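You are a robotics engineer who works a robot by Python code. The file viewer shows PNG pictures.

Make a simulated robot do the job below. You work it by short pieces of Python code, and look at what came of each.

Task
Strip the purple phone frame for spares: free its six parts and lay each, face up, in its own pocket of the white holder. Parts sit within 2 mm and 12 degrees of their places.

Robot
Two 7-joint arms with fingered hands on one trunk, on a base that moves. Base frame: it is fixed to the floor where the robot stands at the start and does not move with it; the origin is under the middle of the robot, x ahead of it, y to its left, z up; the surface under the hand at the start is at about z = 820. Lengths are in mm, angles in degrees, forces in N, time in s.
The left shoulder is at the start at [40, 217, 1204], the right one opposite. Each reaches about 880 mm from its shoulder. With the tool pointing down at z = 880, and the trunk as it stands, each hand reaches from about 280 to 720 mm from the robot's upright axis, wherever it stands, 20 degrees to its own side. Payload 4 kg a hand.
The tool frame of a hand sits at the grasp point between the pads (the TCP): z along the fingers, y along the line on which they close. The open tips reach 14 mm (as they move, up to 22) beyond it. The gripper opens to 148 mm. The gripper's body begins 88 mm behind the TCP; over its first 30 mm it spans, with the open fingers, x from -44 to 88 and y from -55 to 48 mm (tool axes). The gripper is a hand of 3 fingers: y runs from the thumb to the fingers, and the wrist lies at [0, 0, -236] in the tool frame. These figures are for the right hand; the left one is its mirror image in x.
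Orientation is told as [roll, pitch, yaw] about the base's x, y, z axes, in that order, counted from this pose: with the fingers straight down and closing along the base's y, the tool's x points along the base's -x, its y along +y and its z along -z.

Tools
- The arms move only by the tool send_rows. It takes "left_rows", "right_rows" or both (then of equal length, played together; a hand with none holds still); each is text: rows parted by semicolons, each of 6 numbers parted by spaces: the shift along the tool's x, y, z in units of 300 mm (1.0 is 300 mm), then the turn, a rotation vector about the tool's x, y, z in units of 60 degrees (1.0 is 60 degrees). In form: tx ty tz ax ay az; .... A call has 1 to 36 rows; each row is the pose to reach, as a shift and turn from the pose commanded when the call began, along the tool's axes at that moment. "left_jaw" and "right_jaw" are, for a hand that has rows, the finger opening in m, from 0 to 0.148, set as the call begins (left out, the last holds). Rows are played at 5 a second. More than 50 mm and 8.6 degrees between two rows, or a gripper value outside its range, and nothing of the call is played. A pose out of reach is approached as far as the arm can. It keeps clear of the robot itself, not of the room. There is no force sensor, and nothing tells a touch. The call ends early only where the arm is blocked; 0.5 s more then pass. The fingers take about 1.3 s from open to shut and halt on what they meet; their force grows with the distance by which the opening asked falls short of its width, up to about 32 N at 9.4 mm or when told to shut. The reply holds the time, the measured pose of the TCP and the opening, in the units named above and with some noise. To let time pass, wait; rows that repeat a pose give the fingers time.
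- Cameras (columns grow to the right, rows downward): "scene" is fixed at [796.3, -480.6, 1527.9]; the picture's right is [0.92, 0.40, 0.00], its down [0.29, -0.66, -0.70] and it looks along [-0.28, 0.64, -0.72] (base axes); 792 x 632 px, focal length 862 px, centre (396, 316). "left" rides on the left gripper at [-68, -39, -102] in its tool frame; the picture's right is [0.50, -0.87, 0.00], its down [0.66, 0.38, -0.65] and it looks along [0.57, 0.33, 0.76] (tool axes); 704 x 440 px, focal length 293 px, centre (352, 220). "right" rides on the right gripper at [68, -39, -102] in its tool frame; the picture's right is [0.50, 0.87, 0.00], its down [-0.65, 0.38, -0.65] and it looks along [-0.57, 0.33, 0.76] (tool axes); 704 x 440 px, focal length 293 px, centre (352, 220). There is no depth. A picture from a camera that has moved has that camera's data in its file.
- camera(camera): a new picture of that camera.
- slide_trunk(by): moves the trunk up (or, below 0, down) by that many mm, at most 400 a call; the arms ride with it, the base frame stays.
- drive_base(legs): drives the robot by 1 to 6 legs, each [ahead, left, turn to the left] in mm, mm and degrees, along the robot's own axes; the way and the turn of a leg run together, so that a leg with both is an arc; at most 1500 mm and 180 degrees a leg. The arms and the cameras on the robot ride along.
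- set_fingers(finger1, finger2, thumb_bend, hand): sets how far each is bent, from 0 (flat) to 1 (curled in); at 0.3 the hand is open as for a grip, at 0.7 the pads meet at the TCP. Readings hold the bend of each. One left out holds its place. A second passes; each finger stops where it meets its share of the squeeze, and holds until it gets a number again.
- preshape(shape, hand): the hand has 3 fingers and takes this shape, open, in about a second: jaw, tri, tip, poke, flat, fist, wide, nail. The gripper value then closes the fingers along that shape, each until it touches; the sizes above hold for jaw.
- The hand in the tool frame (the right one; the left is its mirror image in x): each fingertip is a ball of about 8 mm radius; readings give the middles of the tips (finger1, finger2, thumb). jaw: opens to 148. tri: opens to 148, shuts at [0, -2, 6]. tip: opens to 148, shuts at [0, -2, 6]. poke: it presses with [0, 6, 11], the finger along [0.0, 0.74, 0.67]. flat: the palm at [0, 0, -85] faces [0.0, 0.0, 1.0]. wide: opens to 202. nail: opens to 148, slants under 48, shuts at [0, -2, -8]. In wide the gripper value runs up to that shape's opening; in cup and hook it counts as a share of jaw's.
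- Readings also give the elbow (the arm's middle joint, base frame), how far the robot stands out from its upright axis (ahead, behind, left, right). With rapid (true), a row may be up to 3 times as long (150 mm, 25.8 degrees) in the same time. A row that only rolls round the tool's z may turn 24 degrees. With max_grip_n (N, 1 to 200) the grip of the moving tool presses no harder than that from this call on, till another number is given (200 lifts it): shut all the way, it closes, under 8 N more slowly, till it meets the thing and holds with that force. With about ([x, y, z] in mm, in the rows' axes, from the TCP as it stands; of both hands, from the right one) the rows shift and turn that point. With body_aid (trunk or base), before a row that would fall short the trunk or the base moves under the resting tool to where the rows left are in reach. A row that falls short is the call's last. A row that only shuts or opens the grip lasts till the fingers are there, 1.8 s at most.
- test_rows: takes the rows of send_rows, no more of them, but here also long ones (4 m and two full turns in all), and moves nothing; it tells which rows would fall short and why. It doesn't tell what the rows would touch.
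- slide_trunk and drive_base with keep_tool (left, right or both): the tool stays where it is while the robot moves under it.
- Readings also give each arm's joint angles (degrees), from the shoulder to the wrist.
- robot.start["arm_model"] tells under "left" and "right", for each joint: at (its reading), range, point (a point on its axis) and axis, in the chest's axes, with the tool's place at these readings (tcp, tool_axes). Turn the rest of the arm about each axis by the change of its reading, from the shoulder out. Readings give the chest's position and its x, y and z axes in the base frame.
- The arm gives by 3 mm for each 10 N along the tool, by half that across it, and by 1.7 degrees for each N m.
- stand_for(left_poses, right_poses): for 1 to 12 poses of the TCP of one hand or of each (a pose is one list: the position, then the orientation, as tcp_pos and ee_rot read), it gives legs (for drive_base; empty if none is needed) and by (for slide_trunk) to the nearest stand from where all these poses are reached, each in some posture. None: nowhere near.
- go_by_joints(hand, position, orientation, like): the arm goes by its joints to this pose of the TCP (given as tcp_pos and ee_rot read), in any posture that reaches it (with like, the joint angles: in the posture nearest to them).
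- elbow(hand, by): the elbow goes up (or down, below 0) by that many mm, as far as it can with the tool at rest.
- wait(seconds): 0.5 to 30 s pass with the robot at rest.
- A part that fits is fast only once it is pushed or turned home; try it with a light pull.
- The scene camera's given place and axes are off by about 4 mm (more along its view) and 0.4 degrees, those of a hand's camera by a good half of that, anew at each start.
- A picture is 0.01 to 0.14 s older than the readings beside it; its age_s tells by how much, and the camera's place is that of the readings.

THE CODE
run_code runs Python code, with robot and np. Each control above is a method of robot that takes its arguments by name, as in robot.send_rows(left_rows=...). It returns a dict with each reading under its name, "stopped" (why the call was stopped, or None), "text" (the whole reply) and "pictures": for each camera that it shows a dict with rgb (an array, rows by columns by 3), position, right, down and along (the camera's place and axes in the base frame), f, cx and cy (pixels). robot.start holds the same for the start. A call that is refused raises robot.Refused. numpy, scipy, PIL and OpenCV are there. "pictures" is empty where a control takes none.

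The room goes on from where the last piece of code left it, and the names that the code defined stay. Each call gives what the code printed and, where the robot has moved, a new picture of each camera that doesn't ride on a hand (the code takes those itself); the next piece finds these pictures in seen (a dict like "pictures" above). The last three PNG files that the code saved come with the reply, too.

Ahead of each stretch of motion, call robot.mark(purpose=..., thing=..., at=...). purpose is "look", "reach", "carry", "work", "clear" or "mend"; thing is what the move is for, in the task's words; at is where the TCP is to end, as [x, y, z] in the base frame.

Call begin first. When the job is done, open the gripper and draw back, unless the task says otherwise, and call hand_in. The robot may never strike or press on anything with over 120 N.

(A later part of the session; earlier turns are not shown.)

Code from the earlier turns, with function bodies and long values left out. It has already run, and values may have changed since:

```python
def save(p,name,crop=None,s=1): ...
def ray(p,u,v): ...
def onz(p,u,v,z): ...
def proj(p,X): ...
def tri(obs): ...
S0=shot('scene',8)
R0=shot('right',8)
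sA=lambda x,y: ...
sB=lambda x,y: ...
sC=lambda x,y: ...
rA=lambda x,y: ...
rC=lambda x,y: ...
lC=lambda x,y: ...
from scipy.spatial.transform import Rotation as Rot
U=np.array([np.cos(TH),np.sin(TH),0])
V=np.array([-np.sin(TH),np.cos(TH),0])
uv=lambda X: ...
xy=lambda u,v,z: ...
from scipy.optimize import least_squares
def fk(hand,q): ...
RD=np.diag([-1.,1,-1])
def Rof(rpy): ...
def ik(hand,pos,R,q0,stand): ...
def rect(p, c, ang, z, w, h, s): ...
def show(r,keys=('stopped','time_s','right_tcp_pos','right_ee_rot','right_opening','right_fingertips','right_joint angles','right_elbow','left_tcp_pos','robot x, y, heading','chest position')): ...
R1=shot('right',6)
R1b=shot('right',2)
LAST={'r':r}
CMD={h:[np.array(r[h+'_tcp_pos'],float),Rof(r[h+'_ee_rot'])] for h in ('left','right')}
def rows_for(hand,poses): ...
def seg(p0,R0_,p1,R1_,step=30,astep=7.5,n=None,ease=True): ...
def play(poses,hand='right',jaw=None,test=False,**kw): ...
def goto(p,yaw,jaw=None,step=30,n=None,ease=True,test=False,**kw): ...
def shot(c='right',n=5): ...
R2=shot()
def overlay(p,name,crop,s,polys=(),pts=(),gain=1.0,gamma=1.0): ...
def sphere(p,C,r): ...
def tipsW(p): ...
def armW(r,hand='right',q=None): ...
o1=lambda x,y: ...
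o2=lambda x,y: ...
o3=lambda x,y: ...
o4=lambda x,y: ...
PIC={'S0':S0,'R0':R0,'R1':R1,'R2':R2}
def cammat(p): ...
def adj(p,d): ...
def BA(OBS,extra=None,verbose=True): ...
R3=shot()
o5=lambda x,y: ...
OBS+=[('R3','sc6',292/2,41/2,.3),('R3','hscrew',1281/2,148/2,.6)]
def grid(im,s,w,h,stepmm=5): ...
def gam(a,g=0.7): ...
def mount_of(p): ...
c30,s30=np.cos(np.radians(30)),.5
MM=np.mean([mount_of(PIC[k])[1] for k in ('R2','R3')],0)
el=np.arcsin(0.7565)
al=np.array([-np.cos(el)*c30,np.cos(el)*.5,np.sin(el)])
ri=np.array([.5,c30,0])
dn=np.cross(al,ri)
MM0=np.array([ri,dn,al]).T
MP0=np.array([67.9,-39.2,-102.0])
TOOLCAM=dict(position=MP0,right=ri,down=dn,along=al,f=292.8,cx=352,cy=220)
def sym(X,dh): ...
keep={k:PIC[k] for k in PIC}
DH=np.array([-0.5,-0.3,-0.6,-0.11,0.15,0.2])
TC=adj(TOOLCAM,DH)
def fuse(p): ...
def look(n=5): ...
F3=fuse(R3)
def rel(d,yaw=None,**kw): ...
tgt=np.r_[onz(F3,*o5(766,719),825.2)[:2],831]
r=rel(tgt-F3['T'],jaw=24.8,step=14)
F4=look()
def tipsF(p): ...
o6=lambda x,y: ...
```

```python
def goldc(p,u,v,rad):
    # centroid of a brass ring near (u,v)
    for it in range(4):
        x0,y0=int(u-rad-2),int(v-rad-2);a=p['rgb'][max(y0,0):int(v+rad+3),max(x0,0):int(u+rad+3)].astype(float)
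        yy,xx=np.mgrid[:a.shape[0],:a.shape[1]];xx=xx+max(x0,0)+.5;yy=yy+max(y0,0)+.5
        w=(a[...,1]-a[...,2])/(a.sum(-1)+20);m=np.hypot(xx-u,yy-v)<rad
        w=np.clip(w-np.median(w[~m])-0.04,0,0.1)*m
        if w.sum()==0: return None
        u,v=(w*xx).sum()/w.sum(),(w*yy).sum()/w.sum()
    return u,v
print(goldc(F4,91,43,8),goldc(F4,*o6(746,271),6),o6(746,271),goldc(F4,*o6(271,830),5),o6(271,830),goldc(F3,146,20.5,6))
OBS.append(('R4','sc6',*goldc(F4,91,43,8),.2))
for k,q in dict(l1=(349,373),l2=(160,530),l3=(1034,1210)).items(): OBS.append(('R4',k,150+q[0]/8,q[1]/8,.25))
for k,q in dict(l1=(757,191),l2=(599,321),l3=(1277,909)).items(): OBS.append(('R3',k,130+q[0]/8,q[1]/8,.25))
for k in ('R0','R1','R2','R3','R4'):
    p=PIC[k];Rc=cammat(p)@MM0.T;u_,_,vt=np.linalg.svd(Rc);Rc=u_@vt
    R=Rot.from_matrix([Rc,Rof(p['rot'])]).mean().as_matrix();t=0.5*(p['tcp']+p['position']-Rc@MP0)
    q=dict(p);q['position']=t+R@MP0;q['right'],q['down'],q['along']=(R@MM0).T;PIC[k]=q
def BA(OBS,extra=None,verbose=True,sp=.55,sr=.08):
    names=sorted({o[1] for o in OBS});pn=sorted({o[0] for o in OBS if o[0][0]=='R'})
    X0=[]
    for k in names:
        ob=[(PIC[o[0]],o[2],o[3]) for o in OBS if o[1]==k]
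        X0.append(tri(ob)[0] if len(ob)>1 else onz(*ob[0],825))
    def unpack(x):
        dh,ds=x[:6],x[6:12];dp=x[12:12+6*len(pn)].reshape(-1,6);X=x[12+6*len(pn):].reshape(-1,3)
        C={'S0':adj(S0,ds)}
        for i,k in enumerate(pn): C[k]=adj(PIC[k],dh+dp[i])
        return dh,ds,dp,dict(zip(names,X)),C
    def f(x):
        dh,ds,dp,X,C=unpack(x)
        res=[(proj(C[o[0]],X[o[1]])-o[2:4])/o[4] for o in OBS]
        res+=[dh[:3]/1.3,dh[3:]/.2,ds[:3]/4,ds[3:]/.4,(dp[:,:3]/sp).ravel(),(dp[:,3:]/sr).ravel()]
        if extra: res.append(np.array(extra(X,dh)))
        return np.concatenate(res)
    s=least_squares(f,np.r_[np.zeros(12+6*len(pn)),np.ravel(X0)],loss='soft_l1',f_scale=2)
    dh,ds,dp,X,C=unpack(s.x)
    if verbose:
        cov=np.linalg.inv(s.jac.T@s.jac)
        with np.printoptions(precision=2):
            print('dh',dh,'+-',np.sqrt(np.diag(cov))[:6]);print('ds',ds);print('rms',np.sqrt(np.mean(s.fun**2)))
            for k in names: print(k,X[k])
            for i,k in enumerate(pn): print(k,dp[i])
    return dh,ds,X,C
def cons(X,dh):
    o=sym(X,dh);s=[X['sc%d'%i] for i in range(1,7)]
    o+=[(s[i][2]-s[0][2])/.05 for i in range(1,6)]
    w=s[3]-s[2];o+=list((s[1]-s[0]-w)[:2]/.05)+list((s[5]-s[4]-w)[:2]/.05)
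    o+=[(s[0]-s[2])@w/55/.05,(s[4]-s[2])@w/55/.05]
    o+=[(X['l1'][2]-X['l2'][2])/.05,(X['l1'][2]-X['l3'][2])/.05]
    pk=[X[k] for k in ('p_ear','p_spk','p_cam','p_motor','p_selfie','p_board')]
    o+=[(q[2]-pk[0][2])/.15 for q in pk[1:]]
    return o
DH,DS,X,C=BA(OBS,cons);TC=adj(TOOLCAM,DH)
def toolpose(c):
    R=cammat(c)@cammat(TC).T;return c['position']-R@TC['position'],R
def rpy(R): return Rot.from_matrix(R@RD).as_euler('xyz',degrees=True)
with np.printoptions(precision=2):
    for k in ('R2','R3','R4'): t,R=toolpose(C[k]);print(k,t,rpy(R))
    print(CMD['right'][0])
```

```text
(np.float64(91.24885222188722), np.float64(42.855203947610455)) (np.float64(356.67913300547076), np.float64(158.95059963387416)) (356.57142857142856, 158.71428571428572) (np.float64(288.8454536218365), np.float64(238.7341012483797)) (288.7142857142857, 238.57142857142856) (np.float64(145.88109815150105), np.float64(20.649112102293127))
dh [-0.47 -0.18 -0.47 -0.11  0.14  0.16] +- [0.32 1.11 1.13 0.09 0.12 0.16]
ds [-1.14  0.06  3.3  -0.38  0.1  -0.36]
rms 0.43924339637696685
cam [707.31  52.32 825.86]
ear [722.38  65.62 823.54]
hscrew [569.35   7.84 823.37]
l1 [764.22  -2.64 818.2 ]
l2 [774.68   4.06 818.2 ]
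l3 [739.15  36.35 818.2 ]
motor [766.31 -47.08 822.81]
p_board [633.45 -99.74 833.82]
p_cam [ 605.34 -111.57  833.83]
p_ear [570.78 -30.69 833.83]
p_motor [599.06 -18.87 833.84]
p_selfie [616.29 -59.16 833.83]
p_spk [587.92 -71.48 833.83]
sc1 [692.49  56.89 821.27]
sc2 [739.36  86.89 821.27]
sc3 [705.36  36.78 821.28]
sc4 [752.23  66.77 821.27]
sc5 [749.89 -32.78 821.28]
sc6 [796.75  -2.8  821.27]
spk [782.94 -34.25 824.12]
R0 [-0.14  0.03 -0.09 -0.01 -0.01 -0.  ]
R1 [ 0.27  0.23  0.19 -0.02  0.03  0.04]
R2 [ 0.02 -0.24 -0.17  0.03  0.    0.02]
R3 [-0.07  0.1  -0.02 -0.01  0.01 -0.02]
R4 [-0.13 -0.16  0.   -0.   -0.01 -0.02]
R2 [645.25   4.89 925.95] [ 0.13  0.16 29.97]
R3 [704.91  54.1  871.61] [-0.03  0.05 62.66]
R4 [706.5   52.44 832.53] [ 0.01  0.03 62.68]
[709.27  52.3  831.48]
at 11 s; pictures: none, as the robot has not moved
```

```python
SC={k:X[k].copy() for k in X if k.startswith('sc')}
def pnp(p,pts3,obs,free_rot=True):
    # camera pose of picture p from known points, weak prior on the readings
    def f(d):
        c=adj(p,d)
        return np.r_[((proj(c,np.array(pts3))-np.array(obs))/.2).ravel(),d[:3]/2.,d[3:]/.08]
    s=least_squares(f,np.zeros(6));c=adj(p,s.x);c['T'],c['R']=toolpose(c);c['res']=s.fun[:-6]*.2
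    return c
def onphone(p,keys):
    P3=[];ob=[]
    for k in keys:
        u,v=proj(p,SC[k]);dist=(SC[k]-p['position'])@p['along'];g=goldc(p,u,v,2.4*293/dist+1.5)
        if g is not None: P3.append(SC[k]);ob.append(g)
    return pnp(p,P3,ob)
c=onphone(look(),['sc2','sc3','sc6']);print(c['T'],c['res'])
tgt=np.array([707.3,52.3,821.8])
robot.mark(purpose='reach',thing='camera part in the purple phone frame',at=tgt.tolist())
r=rel(tgt-c['T'],n=3);show(r);print(r['right_bend'])
F5=look();c5=onphone(F5,['sc2','sc3','sc6']);print(F5['T'],c5['T'],c5['res'],rpy(c5['R']))
def tipview(c,name='a.png',extra=(),pts=()):
    return overlay(c,name,(260,140,450,280),7,list(extra),list(pts),gain=1.4,gamma=0.7)
tipview(c5,extra=[(sphere(c5,x,8),'red') for x in tipsF(c5)],pts=[(np.r_[c5['T'][:2],825.8],'yellow')])
```

```text
[706.6  52.4 832.4] [-0.   0.   0.  -0.1 -0.   0. ]
stopped None
time_s 12.0
right_tcp_pos [707.5, 53.3, 822.8]
right_ee_rot [-0.1, 0.0, 62.6]
right_opening 25.0
right_fingertips [[17.1, 9.5, -9.4], [-18.4, 9.6, -9.5], [-0.2, -20.4, -7.2]]
right_joint angles [75.2, 23.6, -90.8, 75.9, -130.8, 95.9, 77.0]
right_elbow [615.6, -209.6, 1116.7]
left_tcp_pos [530.4, 194.0, 1104.8]
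robot x, y, heading [141.8, -64.7, 25.2]
chest position [143.9, -65.5, 1202.6]
[0.69, 0.69, 0.57]
[708.   53.  822.7] [707.8  52.6 823.5] [-0.   0.1 -0.   0.   0.  -0. ] [-0.1 -0.  62.6]
at 12 s; pictures: scene, a.png
```

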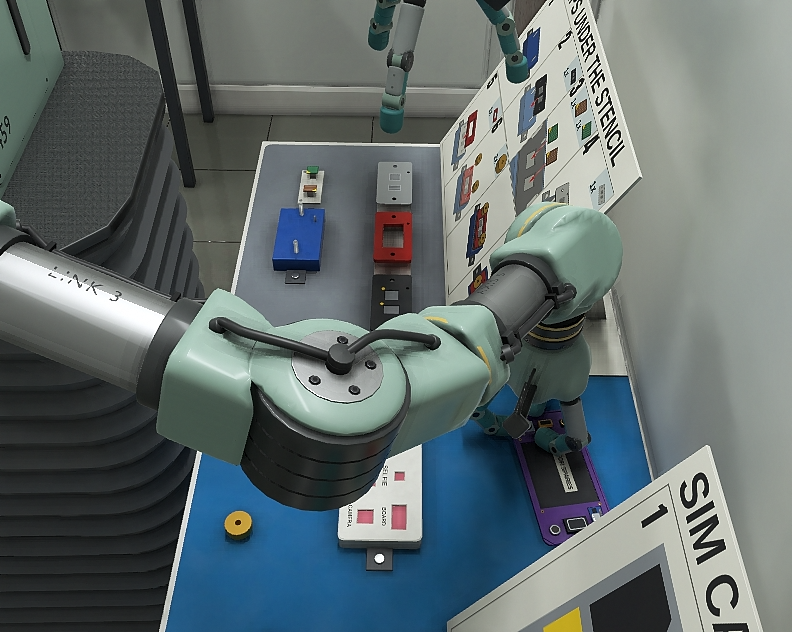

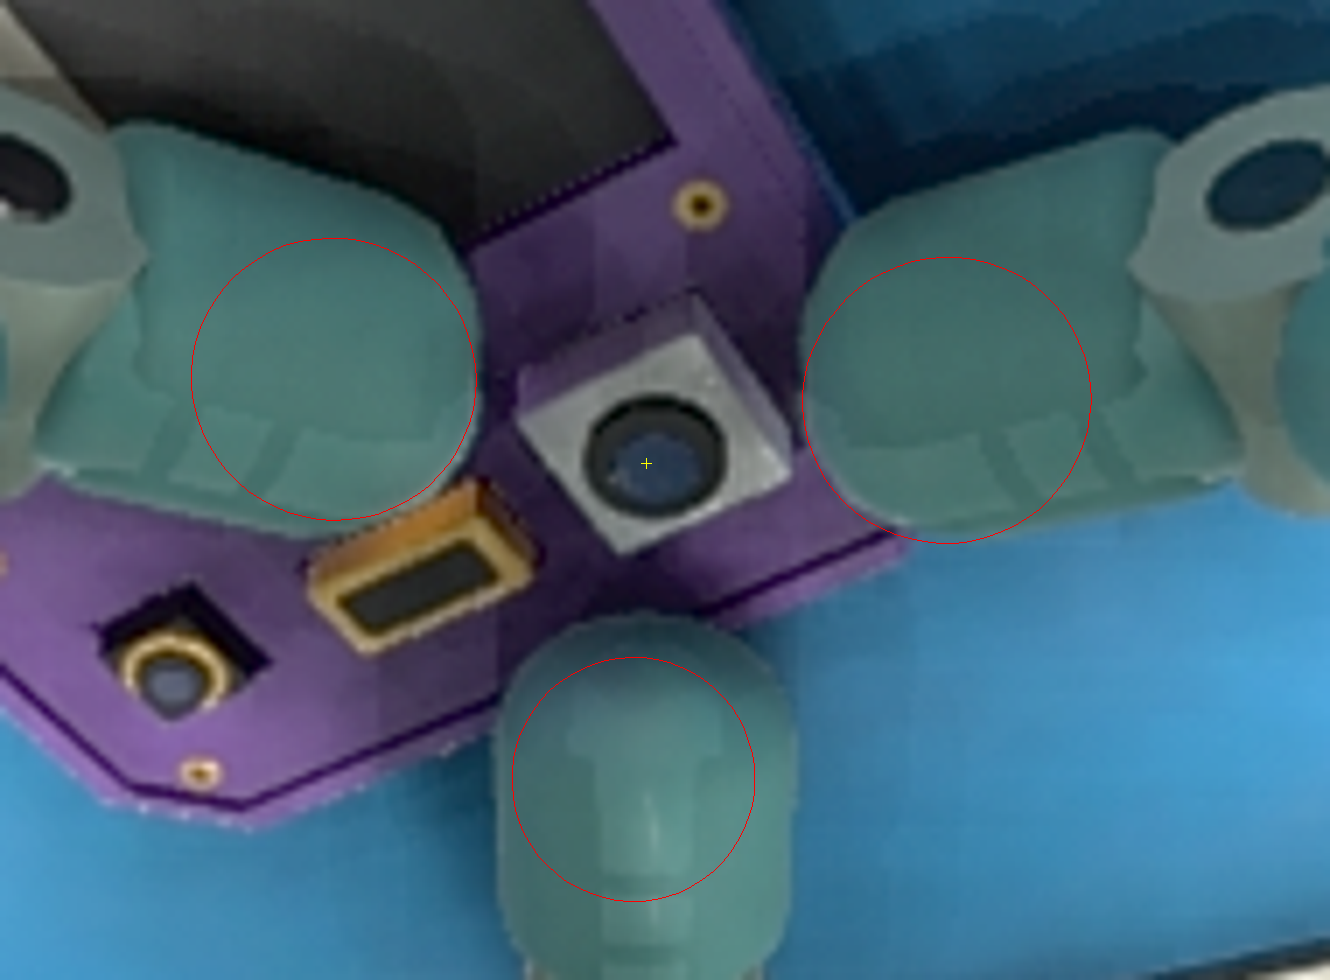

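```python
robot.mark(purpose='work',thing='camera part: pinch and pull it free',at=[707.5,52.5,829])
r=play([tuple(CMD['right'])],jaw=0,max_grip_n=6);show(r);print(r['right_bend'])
F6=look();c6=onphone(F6,['sc2','sc3','sc6']);print(F6['T'],c6['T'],c6['res'],rpy(c6['R']))
tipview(c6,extra=[(sphere(c6,x,8),'red') for x in tipsF(c6)],pts=[(np.r_[c6['T'][:2],825.8],'yellow')])
```

```text
stopped None
time_s 13.5
right_tcp_pos [708.5, 53.9, 823.8]
right_ee_rot [0.0, 0.0, 62.7]
right_opening 13.1
right_fingertips [[12.8, 6.8, -9.4], [-10.7, 5.8, -8.9], [0.2, -14.2, -8.8]]
right_joint angles [75.2, 23.6, -90.9, 75.8, -130.9, 95.9, 76.9]
right_elbow [615.6, -209.6, 1116.7]
left_tcp_pos [530.8, 194.1, 1104.5]
robot x, y, heading [141.8, -64.7, 25.2]
chest position [144.3, -65.4, 1202.6]
[0.72, 0.73, 0.6]
[708.7  53.4 823.4] [708.4  53.  823.1] [-0.1 -0.1  0.1  0.1  0.   0. ] [-0.   0.  62.7]
at 14 s; pictures: scene, a.png
```

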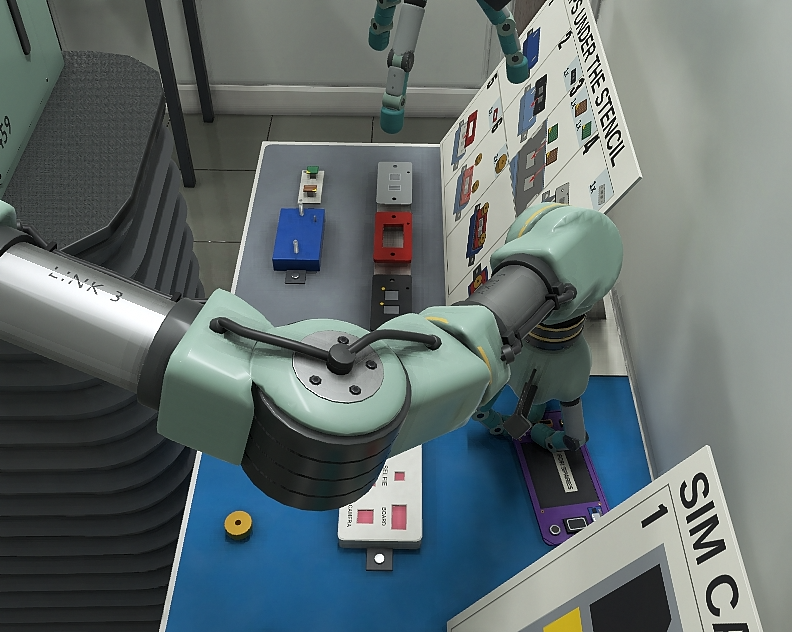

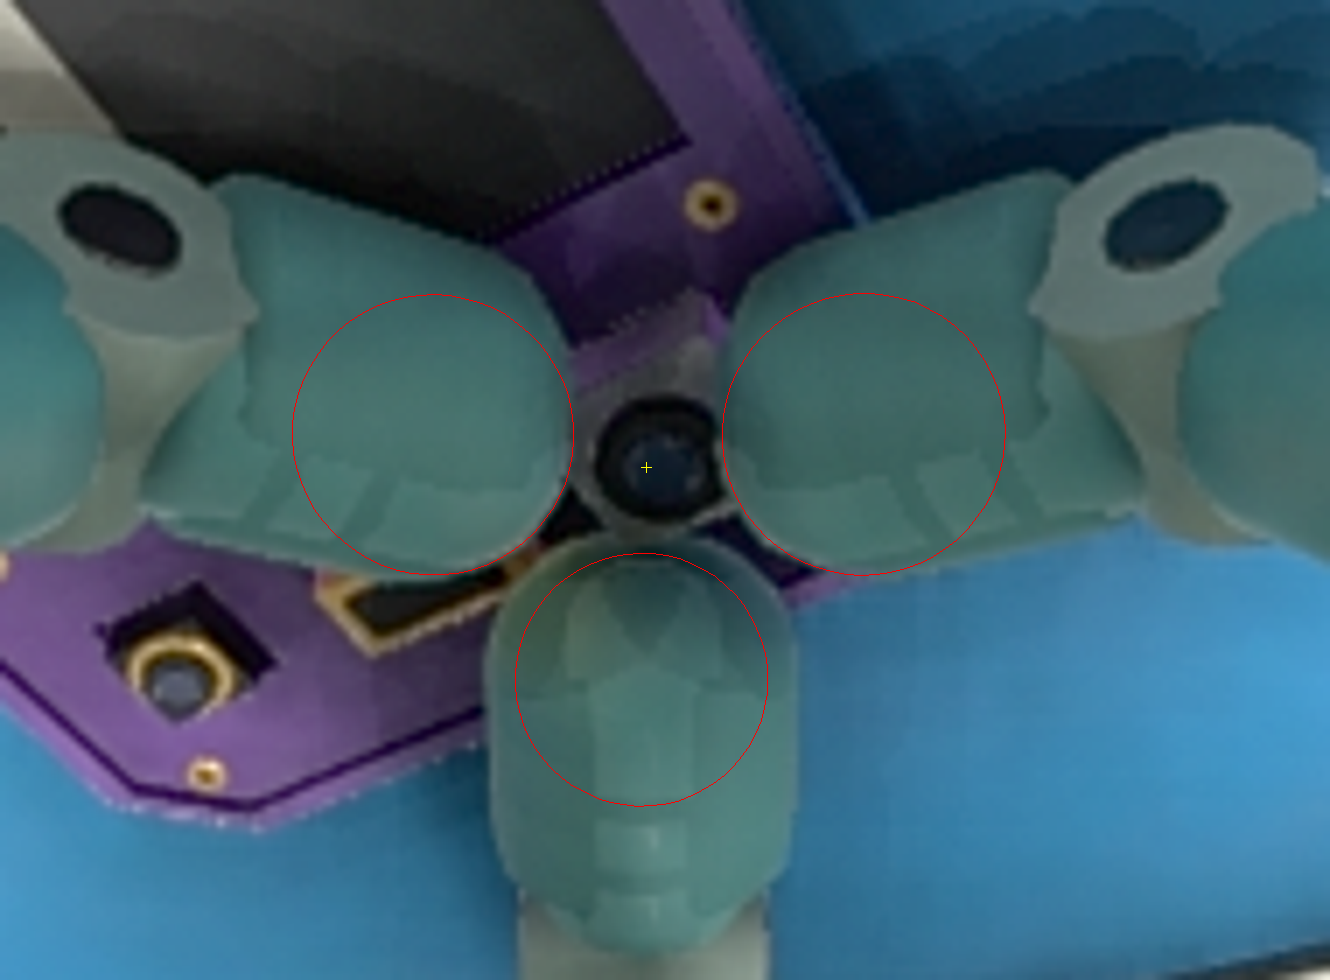

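```python
r=rel([0,0,7],n=3);show(r);print(r['right_bend'])
F7=look();c7=onphone(F7,['sc2','sc3','sc6']);print(F7['T'],c7['T'],c7['res'],rpy(c7['R']))
tipview(F7)
overlay(F7,'b.png',(0,0,704,440),2,gamma=.8,pts=[(SC[k],'red') for k in SC])
```

```text
stopped None
time_s 14.5
right_tcp_pos [708.3, 52.8, 829.8]
right_ee_rot [0.0, 0.0, 62.7]
right_opening 12.3
right_fingertips [[12.8, 6.8, -9.4], [-10.7, 5.8, -8.9], [0.2, -14.2, -8.8]]
right_joint angles [75.9, 23.9, -90.9, 76.6, -130.7, 96.5, 77.1]
right_elbow [622.0, -212.4, 1121.9]
left_tcp_pos [530.9, 194.0, 1104.6]
robot x, y, heading [141.8, -64.7, 25.2]
chest position [144.8, -64.6, 1204.4]
[0.72, 0.73, 0.6]
[708.7  52.9 829.5] [708.   51.7 829.9] [-0.4  6.2 -1.3 -4.5  1.3 -0.3] [ 0.6 -1.4 63.2]
at 15 s; pictures: scene, a.png, b.png
```

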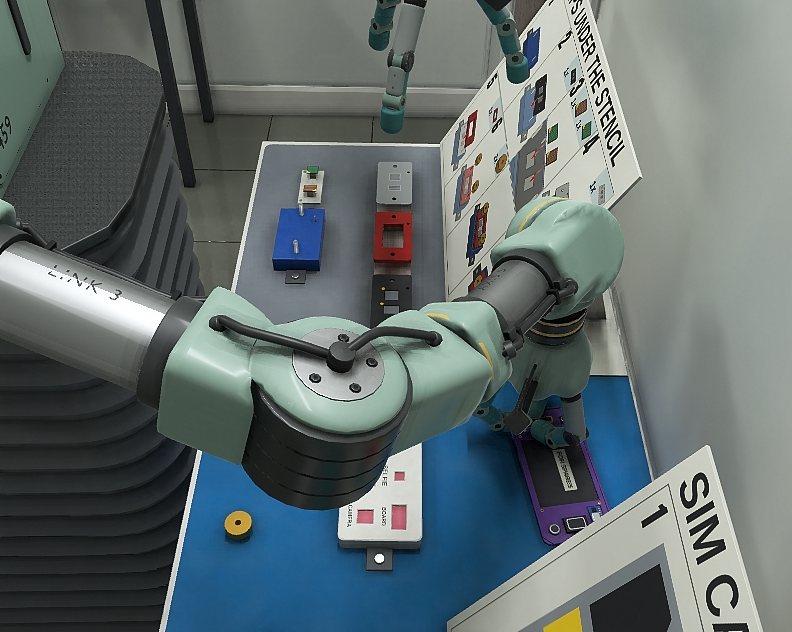

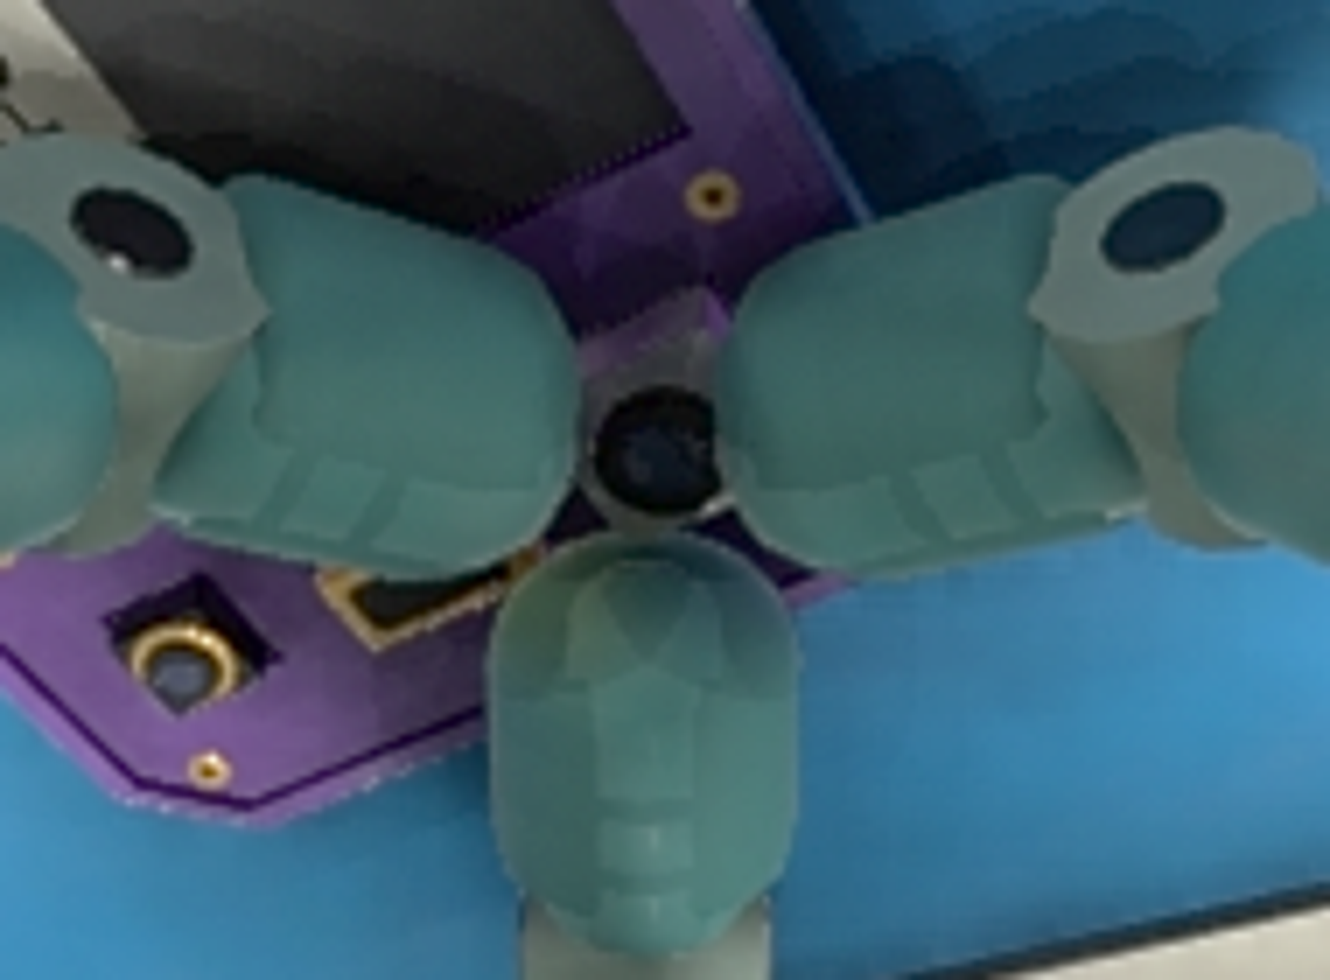

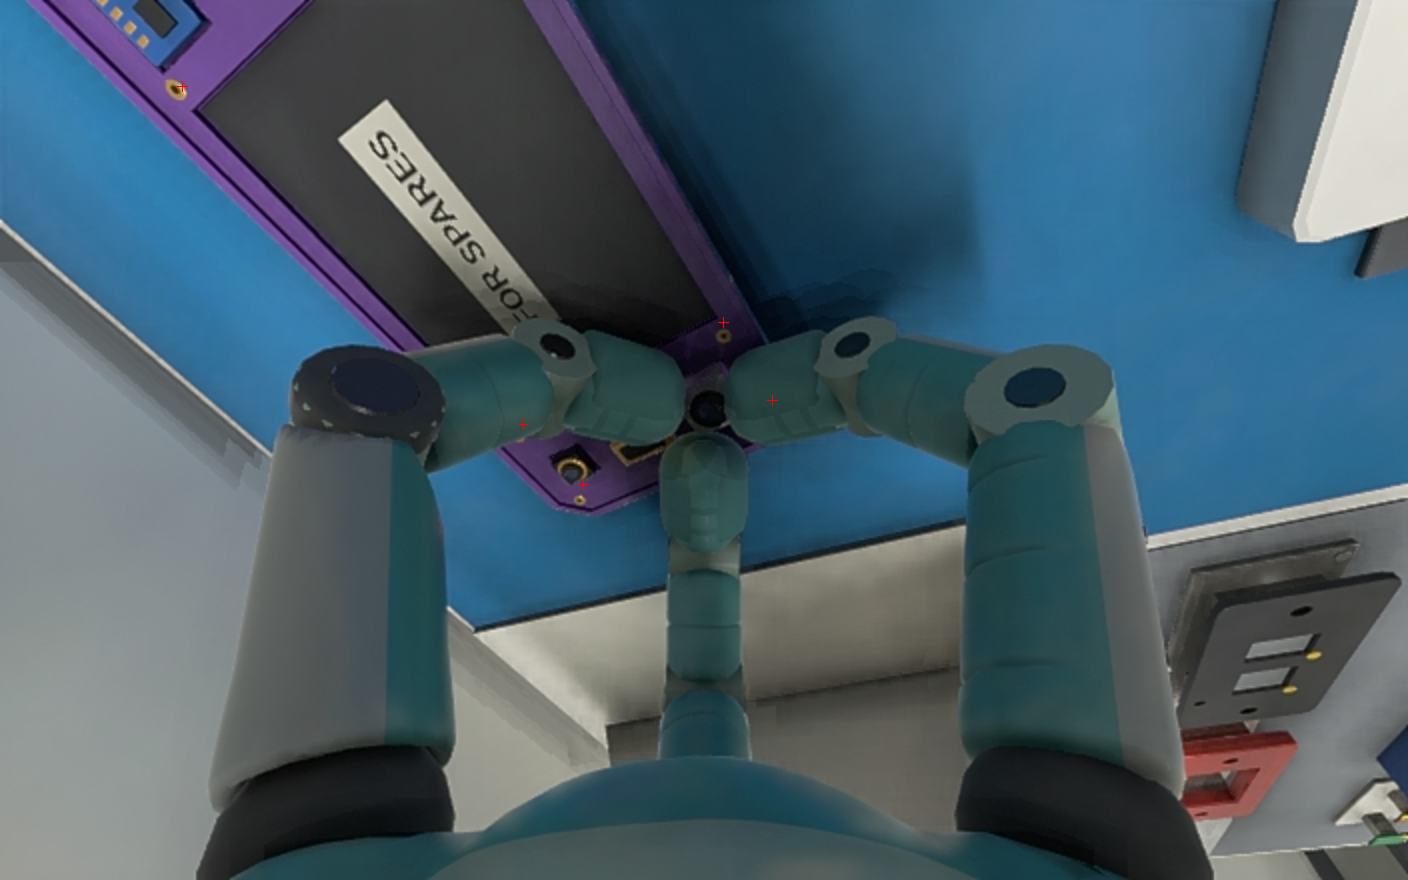

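```python
robot.mark(purpose='work',thing='camera part: ease the frame back onto the mat',at=[708,52.8,823.5])
r=rel([0,0,-6.3],n=3);show(r,('stopped','right_tcp_pos','right_opening'))
robot.mark(purpose='reach',thing='purple phone frame, to hold it down',at=[757,7,830])
r=robot.preshape(shape='poke',hand='left');LAST['r']=r
show(r,('stopped','left_tcp_pos','left_ee_rot','left_opening','left_bend','left_fingertips','left_joint angles','left_elbow'))
L1=shot('left',2);save(L1,'l.png',s=2)
F8=look();c8=onphone(F8,['sc2','sc3','sc6']);print(F8['T'],c8['T'],c8['res'],rpy(c8['R']))
S3=shot('scene',3);overlay(S3,'s.png',(330,0,570,170),5)
```

```text
stopped None
right_tcp_pos [709.1, 53.3, 823.1]
right_opening 12.4
stopped None
left_tcp_pos [530.9, 195.0, 1105.4]
left_ee_rot [0.1, 0.0, -0.9]
left_opening 0.3
left_bend [0.77, 0.78, 0.94]
left_fingertips [[-15.0, 8.9, -28.6], [14.7, 7.9, -30.6], [-0.4, 4.6, 4.9]]
left_joint angles [107.2, 23.2, -88.4, 99.6, -112.7, 117.5, -78.0]
left_elbow [333.6, 393.5, 1309.4]
[709.3  53.5 823.6] [708.6  52.9 823.8] [-0.  -0.1  0.1 -0.1 -0.1  0.2] [-0.1 -0.  62.7]
at 17 s; pictures: scene, l.png, s.png
```

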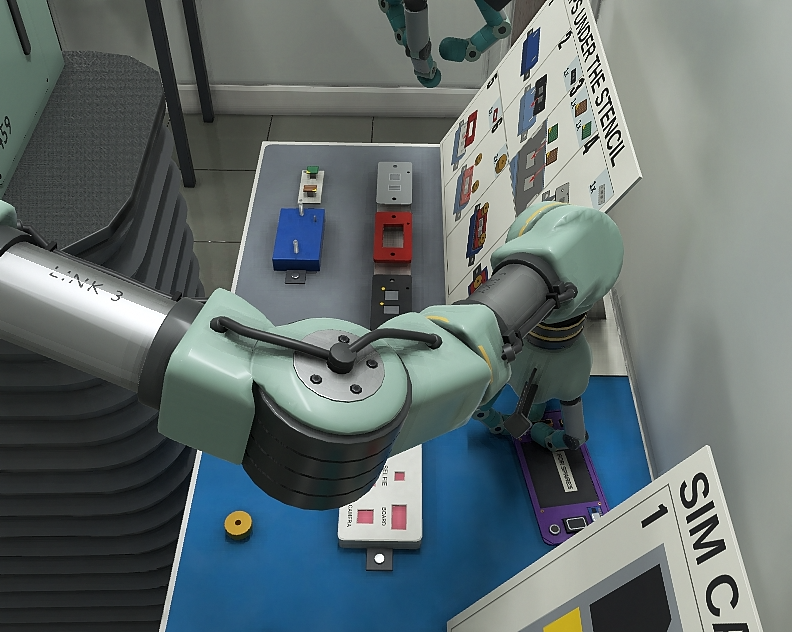

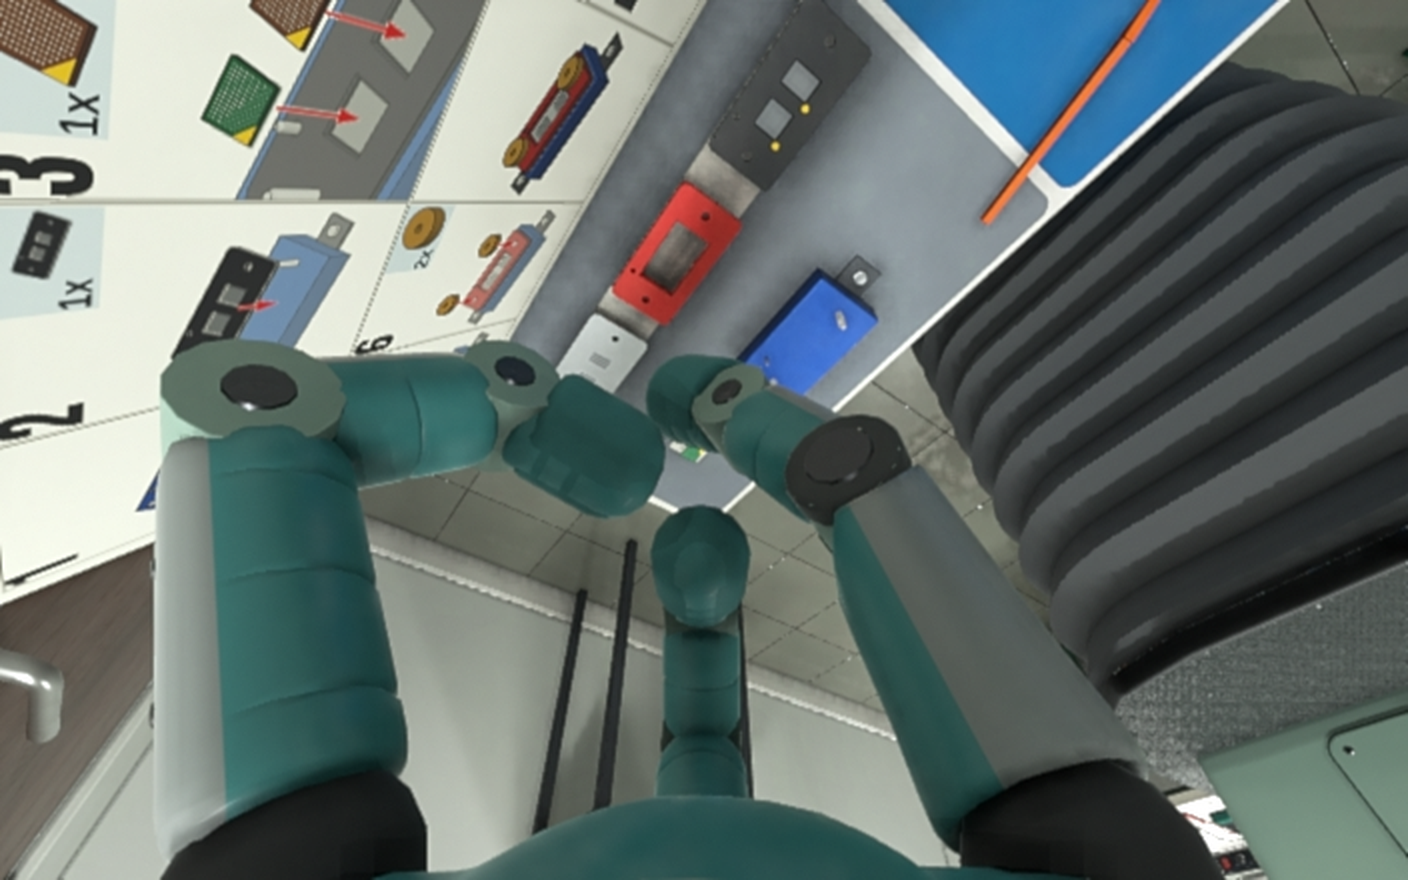

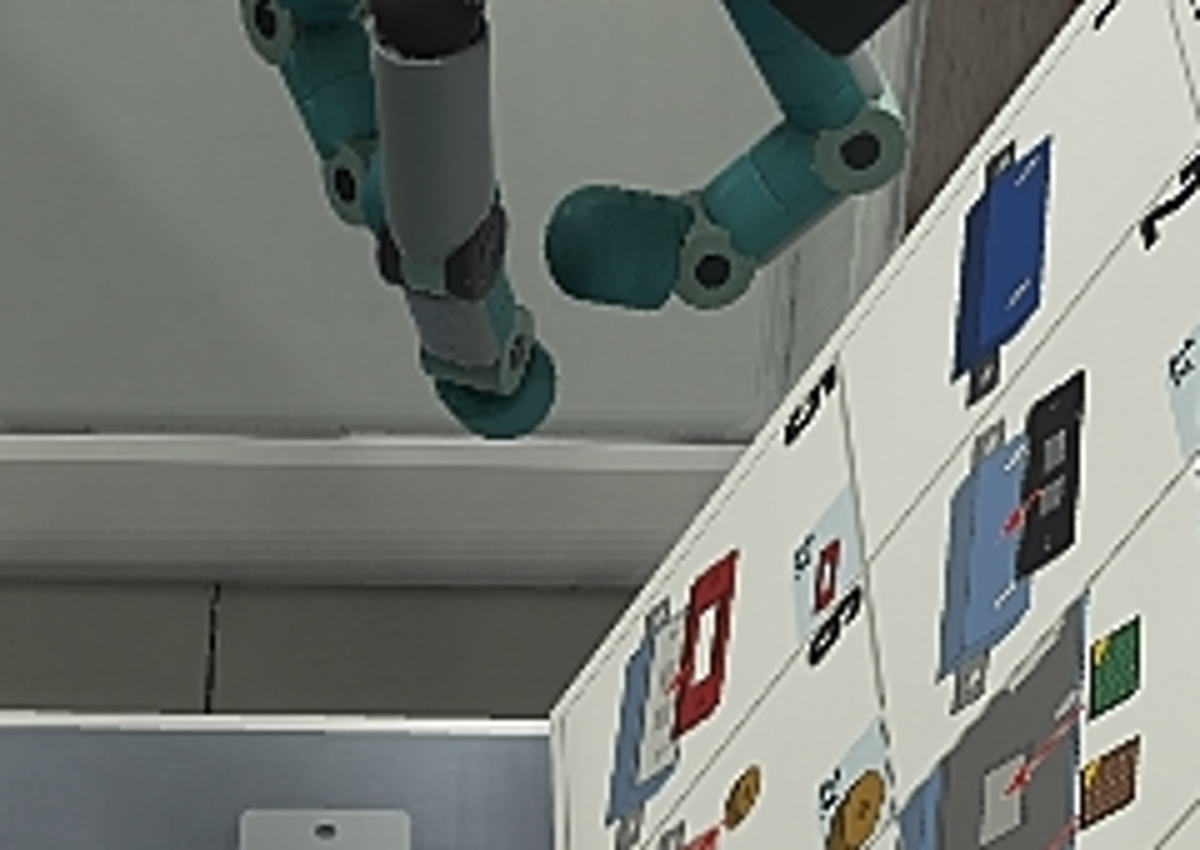

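```python
def fingerpt(u,v,w,which='f1'):
    e=np.array([c30,.5,0]) if which=='f1' else np.array([0,-1.,0])
    n=np.array([.5,-c30,0]) if which=='f1' else np.array([1.,0,0])
    d=ray(TC,u/2,v/2);o=TC['position'];t=(w-o@n)/(d@n);P=o+t*d
    return np.array([P@e,P[2]])
for nm,pip,dip,tip in [('open',(1157,376),(1118,228),(82,6)),('nail28',(1085,382),(894,328),(22.2,-7.7)),('nail13',(1035,386),(852,345),(14.4,-9))]:
    for wp,wd in ((11,9),):
        a=fingerpt(*pip,wp);b=fingerpt(*dip,wd);print(nm,a,b,np.linalg.norm(a-b).round(1),np.linalg.norm(b-tip).round(1))
print('poke finger',fingerpt(1408-258,386,11),fingerpt(1408-514,371,9))
print('poke thumb',fingerpt(1408-839,459,11,'th'),fingerpt(1408-727,391,9,'th'))
S4=shot('scene',3);overlay(S4,'s.png',(440,300,640,480),6,gamma=.7)
```

```text
open [ 64.1 -48.6] [ 75.8 -16.4] 34.3 23.2
nail28 [ 58.1 -45.5] [ 41.8 -15.9] 33.8 21.2
nail13 [ 53.5 -43.1] [ 34.5 -15.3] 33.7 21.0
poke finger [ 62.9 -49.7] [ 39.  -26.6]
poke thumb [ 28.3 -42.6] [ 10.4 -12.2]
at 17 s; pictures: s.png
```

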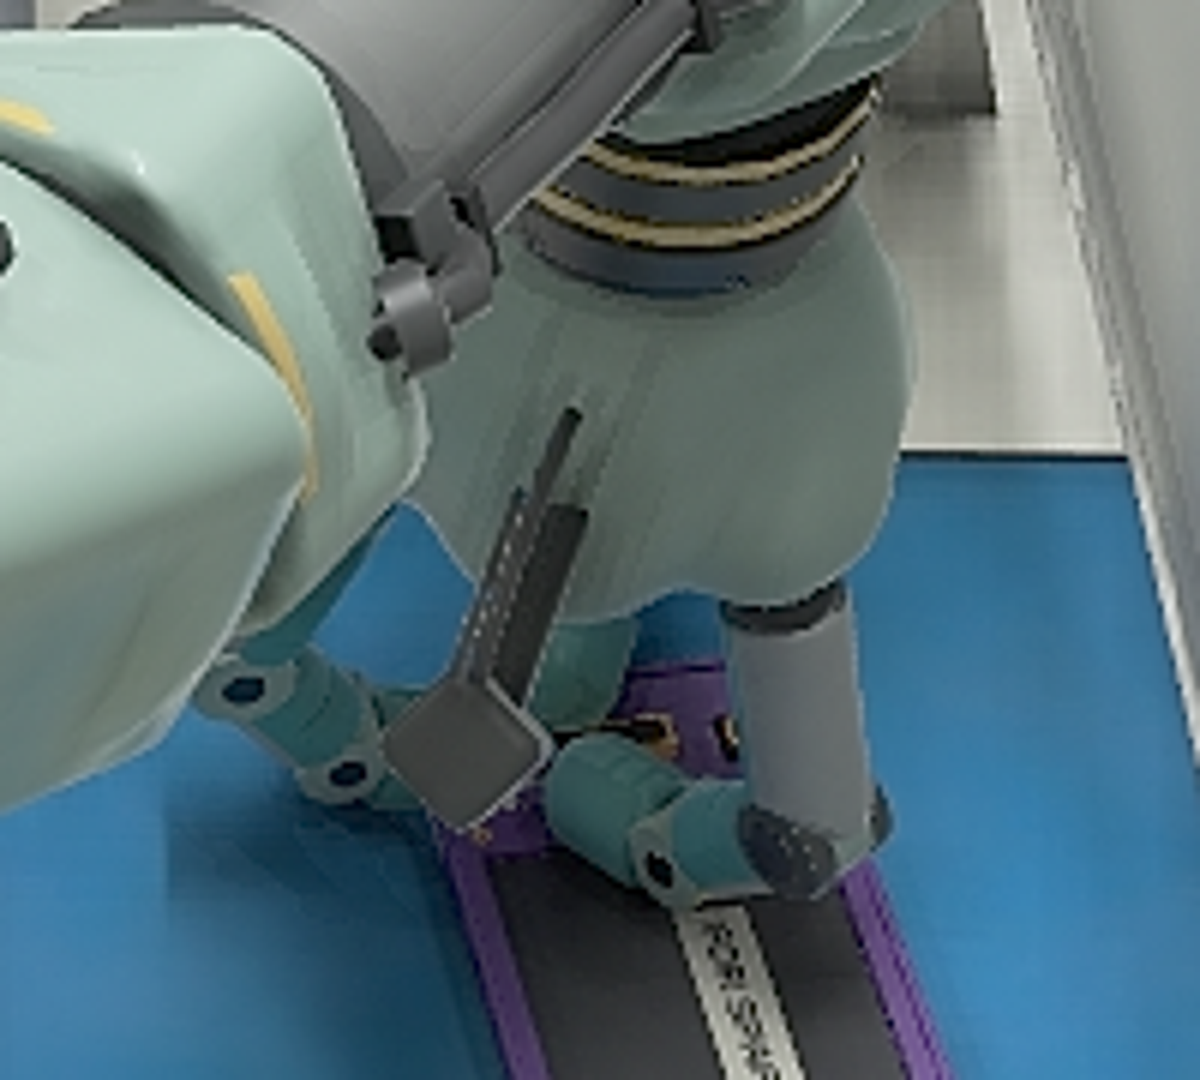

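```python
def chain(pts,rads,step=5):
    P=[];R=[]
    for i in range(len(pts)-1):
        a,b=np.array(pts[i],float),np.array(pts[i+1],float);n=max(2,int(np.linalg.norm(b-a)/step)+1)
        for s in np.linspace(0,1,n): P.append(a+(b-a)*s);R.append(rads[i]+(rads[i+1]-rads[i])*s)
    return P,R
def handmodel(kind,rt=16,left=False):
    P=[];R=[]
    prof={'nail':[(rt,-8.5),(rt+20,-15.5),(rt*.6+45,-44),(39,-88),(33,-125)],'cone':[(8.5,6),(11,-16),(30,-42),(39,-88),(33,-125)]}[kind]
    for ang in (30,150,270):
        e=np.array([np.cos(np.radians(ang)),np.sin(np.radians(ang))])
        p,r_=chain([[*(e*a),b] for a,b in prof],[9,10,12,13,16]);P+=p;R+=r_
    for pts_,rd in (([[0,0,-118],[0,0,-140],[0,0,-200],[0,0,-236]],[38,40,38,52]),([[72,-41.6,-108],[35,-20,-125]],[18,10])):
        p,r_=chain(pts_,rd);P+=p;R+=r_
    P=np.array(P)
    if left: P[:,0]*=-1
    return P,np.array(R)
def place(m,p,R): return m[0]@R.T+p,m[1]
def mind(A,B): return (np.linalg.norm(A[0][:,None]-B[0][None],axis=-1)-A[1][:,None]-B[1][None]).min()
def toUV(P): return np.stack([P@U,P@V,P[:,2]],-1)
def env(A):
    Q=toUV(A[0]);r_=A[1];o={}
    def plate(u0,u1,va,vb):
        a=np.array([u0,822.]);b=np.array([u1,1087.]);t=np.clip((Q[:,[0,2]]-a)@(b-a)/((b-a)@(b-a)),0,1)
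        d2=np.linalg.norm(Q[:,[0,2]]-a-t[:,None]*(b-a),axis=1);dv=np.maximum(0,np.maximum(va-Q[:,1],Q[:,1]-vb))
        return (np.hypot(d2,dv)-r_).min()
    def box(lo,hi): return (np.linalg.norm(np.maximum(0,np.maximum(lo-Q,Q-hi)),axis=1)-r_).min()
    o['sL']=plate(589,745,-157,250);o['sR']=plate(581,740,-850,-431)
    o['hold']=box(np.array([492,-360,800]),np.array([564,-228,838]));o['wall']=(785-Q[:,0]-r_).min()
    o['kit']=box(np.array([380,-140,800]),np.array([590,260,865]))
    return {k:round(float(v)) for k,v in o.items()}
PC=np.mean([SC[k] for k in ('sc3','sc4','sc5','sc6')],0);Bv=(SC['sc4']-SC['sc3']);Bv/=np.linalg.norm(Bv);Av=np.cross([0,0,1],Bv)
PA=np.degrees(np.arctan2(Bv[1],Bv[0]));print(PC,uv(PC),PA)
ph=lambda a,b,z=0:np.r_[(PC+a*Av+b*Bv)[:2],z]
toph=lambda P:np.array([(P-PC)@Av,(P-PC)@Bv,P[2]])
for k in ('cam','ear','motor','spk'): print(k,toph(X[k]))
def leftR(alpha,az,roll):
    # alpha: down from horizontal, az: heading of the fingers (base deg), roll 0: thumb on top
    h=np.array([np.cos(np.radians(az)),np.sin(np.radians(az)),0]);al=np.radians(alpha)
    z=h*np.cos(al)-np.array([0,0,np.sin(al)]);y=-h*np.sin(al)-np.array([0,0,np.cos(al)]);x=np.cross(y,z)
    return np.array([x,y,z]).T@Rot.from_euler('z',roll,degrees=True).as_matrix()
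ML=handmodel('cone',left=True)
def leftpose(a,b,R,z=818.2):
    A=place(ML,np.zeros(3),R);i=np.argmin((A[0][:,2]-A[1])+1000*(ML[0][:,2]<3))
    return ph(a,b,z)-(A[0][i]-[0,0,A[1][i]])
Rh=place(handmodel('nail',15),np.array([708.5,53,823.5]),Rof([0,0,62.6]))
stand=(uv(np.array([141.8-5,-64.7,0]))[0],uv(np.array([141.8-3,-64.7,0]))[1],25.2,1203)
qL=np.array(LAST['r']['left_joint angles'])
for alpha in (30,38):
  for az in (32.6,20,8):
    for roll in (0,60,120,180,240,300):
        R=leftR(alpha,az,roll);p=leftpose(-20,0,R);A=place(ML,p,R)
        q,e,Pj=ik('left',p,R,qL,stand)
        print(alpha,az,roll,'cam',uv(p+R@[-68,-39,-102]),'hand',round(mind(A,Rh)),env(A),q.round(),round(e),Pj[3].round())
```

```text
[751.1  17.  821.3] [ 698.5 -276.6  821.3] 32.61625231791256
cam [ 53.3 -17.8 825.9]
ear [ 56.4   2.1 823.5]
motor [-62.2 -21.7 822.8]
spk [-60.3  -0.8 824.1]
30 32.6 0 cam [ 618.3 -234.1  918.7] hand -11 {'sL': 62, 'sR': 79, 'hold': 26, 'wall': 69, 'kit': 93} [  81.  -23. -128.   64. -164.   83.   98.] 51 [ 459.  -47. 1138.]
30 32.6 60 cam [ 652.4 -304.5  956.4] hand -10 {'sL': 104, 'sR': 75, 'hold': 20, 'wall': 67, 'kit': 131} [  81.  -23. -127.   63. -164.   82.   37.] 54 [ 459.  -47. 1139.]
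30 32.6 120 cam [ 643.8 -382.5  919. ] hand -10 {'sL': 115, 'sR': 26, 'hold': 27, 'wall': 67, 'kit': 134} [  81.  -23. -127.   62. -164.   81.  -24.] 60 [ 459.  -48. 1136.]
30 32.6 180 cam [ 606.1 -381.7  854.8] hand 1 {'sL': 104, 'sR': 26, 'hold': 20, 'wall': 67, 'kit': 131} [  81.  -23. -127.   63. -164.   82.  -83.] 54 [ 459.  -47. 1139.]
30 32.6 240 cam [ 574.4 -325.8  817. ] hand -10 {'sL': 115, 'sR': 65, 'hold': -15, 'wall': 67, 'kit': 134} [  81.  -23. -127.   62. -164.   81. -144.] 60 [ 459.  -48. 1136.]
30 32.6 300 cam [ 583.  -247.9  854.4] hand 1 {'sL': 74, 'sR': 75, 'hold': 3, 'wall': 67, 'kit': 87} [  90.  -23. -143.   76. -164.   72. -172.] 93 [ 468.  -42. 1181.]
30 20 0 cam [ 633.1 -232.1  918.7] hand -23 {'sL': 55, 'sR': 85, 'hold': 25, 'wall': 68, 'kit': 95} [  83.  -23. -131.   64. -164.   72.   99.] 38 [ 461.  -46. 1143.]
30 20 60 cam [ 651.8 -293.6  956.4] hand -10 {'sL': 89, 'sR': 91, 'hold': 19, 'wall': 67, 'kit': 116} [  83.  -23. -132.   65. -164.   72.   40.] 33 [ 462.  -46. 1147.]
30 20 120 cam [ 626.4 -367.7  919. ] hand -11 {'sL': 95, 'sR': 44, 'hold': 25, 'wall': 68, 'kit': 113} [  83.  -23. -131.   64. -164.   72.  -21.] 38 [ 461.  -46. 1143.]
30 20 180 cam [ 589.8 -358.7  854.8] hand -1 {'sL': 89, 'sR': 52, 'hold': 8, 'wall': 67, 'kit': 116} [  83.  -23. -132.   65. -164.   72.  -80.] 33 [ 462.  -46. 1147.]
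30 20 240 cam [ 571.  -297.3  817. ] hand -11 {'sL': 95, 'sR': 85, 'hold': -18, 'wall': 68, 'kit': 113} [  83.  -23. -131.   64. -164.   72. -141.] 38 [ 461.  -46. 1143.]
30 20 300 cam [ 596.4 -223.1  854.4] hand -1 {'sL': 46, 'sR': 91, 'hold': 15, 'wall': 67, 'kit': 61} [  83.  -23. -132.   65. -164.   72.  160.] 33 [ 462.  -46. 1147.]
30 8 0 cam [ 648.  -219.2  918.7] hand -21 {'sL': 39, 'sR': 105, 'hold': 26, 'wall': 70, 'kit': 88} [  86.  -23. -137.   67. -164.   61.  104.] 28 [ 464.  -44. 1158.]
30 8 60 cam [ 653.5 -283.2  956.4] hand -16 {'sL': 73, 'sR': 106, 'hold': 21, 'wall': 66, 'kit': 86} [  87.  -23. -138.   68. -164.   61.   46.] 25 [ 465.  -44. 1163.]
30 8 120 cam [ 613.2 -350.5  919. ] hand -13 {'sL': 75, 'sR': 65, 'hold': 26, 'wall': 70, 'kit': 88} [  86.  -23. -137.   67. -164.   61.  -16.] 28 [ 464.  -44. 1158.]
30 8 180 cam [ 579.2 -334.1  854.8] hand -16 {'sL': 73, 'sR': 80, 'hold': 1, 'wall': 66, 'kit': 86} [  87.  -23. -138.   68. -164.   61.  -74.] 25 [ 465.  -44. 1163.]
30 8 240 cam [ 573.7 -270.1  817. ] hand -13 {'sL': 75, 'sR': 105, 'hold': -16, 'wall': 70, 'kit': 88} [  86.  -23. -137.   67. -164.   61. -136.] 28 [ 464.  -44. 1158.]
30 8 300 cam [ 614.  -202.8  854.4] hand -16 {'sL': 22, 'sR': 106, 'hold': 21, 'wall': 66, 'kit': 42} [  87.  -23. -138.   68. -164.   61.  166.] 25 [ 465.  -44. 1163.]
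38 32.6 0 cam [ 634.  -246.4  927.8] hand -22 {'sL': 71, 'sR': 66, 'hold': 44, 'wall': 65, 'kit': 112} [  78.  -23. -120.   58. -164.   83.   88.] 38 [ 454.  -50. 1120.]
38 32.6 60 cam [ 670.7 -301.4  962.2] hand -15 {'sL': 103, 'sR': 77, 'hold': 35, 'wall': 65, 'kit': 135} [  78.  -23. -120.   58. -164.   83.   28.] 32 [ 455.  -50. 1122.]
38 32.6 120 cam [ 657.1 -380.2  928.1] hand -22 {'sL': 114, 'sR': 28, 'hold': 44, 'wall': 65, 'kit': 134} [  78.  -23. -120.   58. -164.   83.  -32.] 38 [ 454.  -50. 1120.]
38 32.6 180 cam [ 610.9 -380.8  869.7] hand -15 {'sL': 103, 'sR': 27, 'hold': 35, 'wall': 65, 'kit': 135} [  78.  -23. -120.   58. -164.   83.  -92.] 32 [ 455.  -50. 1122.]
38 32.6 240 cam [ 571.8 -311.3  835.3] hand -24 {'sL': 100, 'sR': 81, 'hold': -18, 'wall': 68, 'kit': 119} [  78.  -23. -121.   59. -164.   84. -151.] 28 [ 455.  -49. 1122.]
38 32.6 300 cam [ 587.8 -247.1  869.4] hand -15 {'sL': 75, 'sR': 77, 'hold': 19, 'wall': 65, 'kit': 86} [  92.  -23. -142.   76. -158.   67. -172.] 88 [ 468.  -42. 1191.]
38 20 0 cam [ 646.5 -232.8  927.8] hand -30 {'sL': 54, 'sR': 85, 'hold': 43, 'wall': 67, 'kit': 106} [  78.  -23. -124.   60. -164.   74.   88.] 10 [ 455.  -49. 1123.]
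38 20 60 cam [ 670.3 -294.5  962.2] hand -13 {'sL': 90, 'sR': 91, 'hold': 35, 'wall': 66, 'kit': 121} [  79.  -23. -124.   60. -164.   74.   29.] 5 [ 456.  -48. 1125.]
38 20 120 cam [ 639.9 -368.4  928.1] hand -25 {'sL': 96, 'sR': 41, 'hold': 43, 'wall': 67, 'kit': 116} [  78.  -23. -124.   60. -164.   74.  -31.] 10 [ 455.  -49. 1123.]
38 20 180 cam [ 594.7 -359.   869.7] hand -13 {'sL': 90, 'sR': 53, 'hold': 23, 'wall': 66, 'kit': 121} [  79.  -23. -124.   60. -164.   74.  -91.] 5 [ 456.  -48. 1125.]
38 20 240 cam [ 571.6 -282.6  835.3] hand -16 {'sL': 81, 'sR': 100, 'hold': -18, 'wall': 66, 'kit': 101} [  79.  -23. -126.   61. -164.   75. -149.] 1 [ 457.  -48. 1126.]
38 20 300 cam [ 601.3 -223.4  869.4] hand -13 {'sL': 47, 'sR': 91, 'hold': 29, 'wall': 66, 'kit': 61} [  79.  -23. -124.   60. -164.   74.  149.] 5 [ 456.  -48. 1125.]
38 8 0 cam [ 660.9 -222.7  927.8] hand -37 {'sL': 43, 'sR': 103, 'hold': 44, 'wall': 68, 'kit': 97} [  82.  -21. -129.   66. -164.   63.   94.] 0 [ 466.  -33. 1141.]
38 8 60 cam [ 671.4 -288.   962.2] hand -15 {'sL': 76, 'sR': 104, 'hold': 37, 'wall': 65, 'kit': 101} [  83.  -20. -129.   67. -164.   63.   34.] 0 [ 469.  -27. 1144.]
38 8 120 cam [ 626.3 -353.9  928.1] hand -17 {'sL': 77, 'sR': 59, 'hold': 44, 'wall': 68, 'kit': 97} [  82.  -21. -130.   66. -164.   63.  -26.] 0 [ 466.  -33. 1141.]
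38 8 180 cam [ 584.  -335.3  869.7] hand -15 {'sL': 76, 'sR': 80, 'hold': 18, 'wall': 65, 'kit': 101} [  83.  -20. -129.   67. -164.   63.  -86.] 0 [ 469.  -27. 1144.]
38 8 240 cam [ 577.3 -255.8  835.3] hand -24 {'sL': 63, 'sR': 118, 'hold': -12, 'wall': 65, 'kit': 84} [  86.  -22. -137.   69. -160.   59. -137.] 0 [ 468.  -38. 1163.]
38 8 300 cam [ 618.7 -204.   869.4] hand -15 {'sL': 24, 'sR': 104, 'hold': 37, 'wall': 65, 'kit': 45} [  83.  -20. -129.   67. -164.   63.  154.] 0 [ 469.  -27. 1144.]
at 17 s; pictures: none, as the robot has not moved
```

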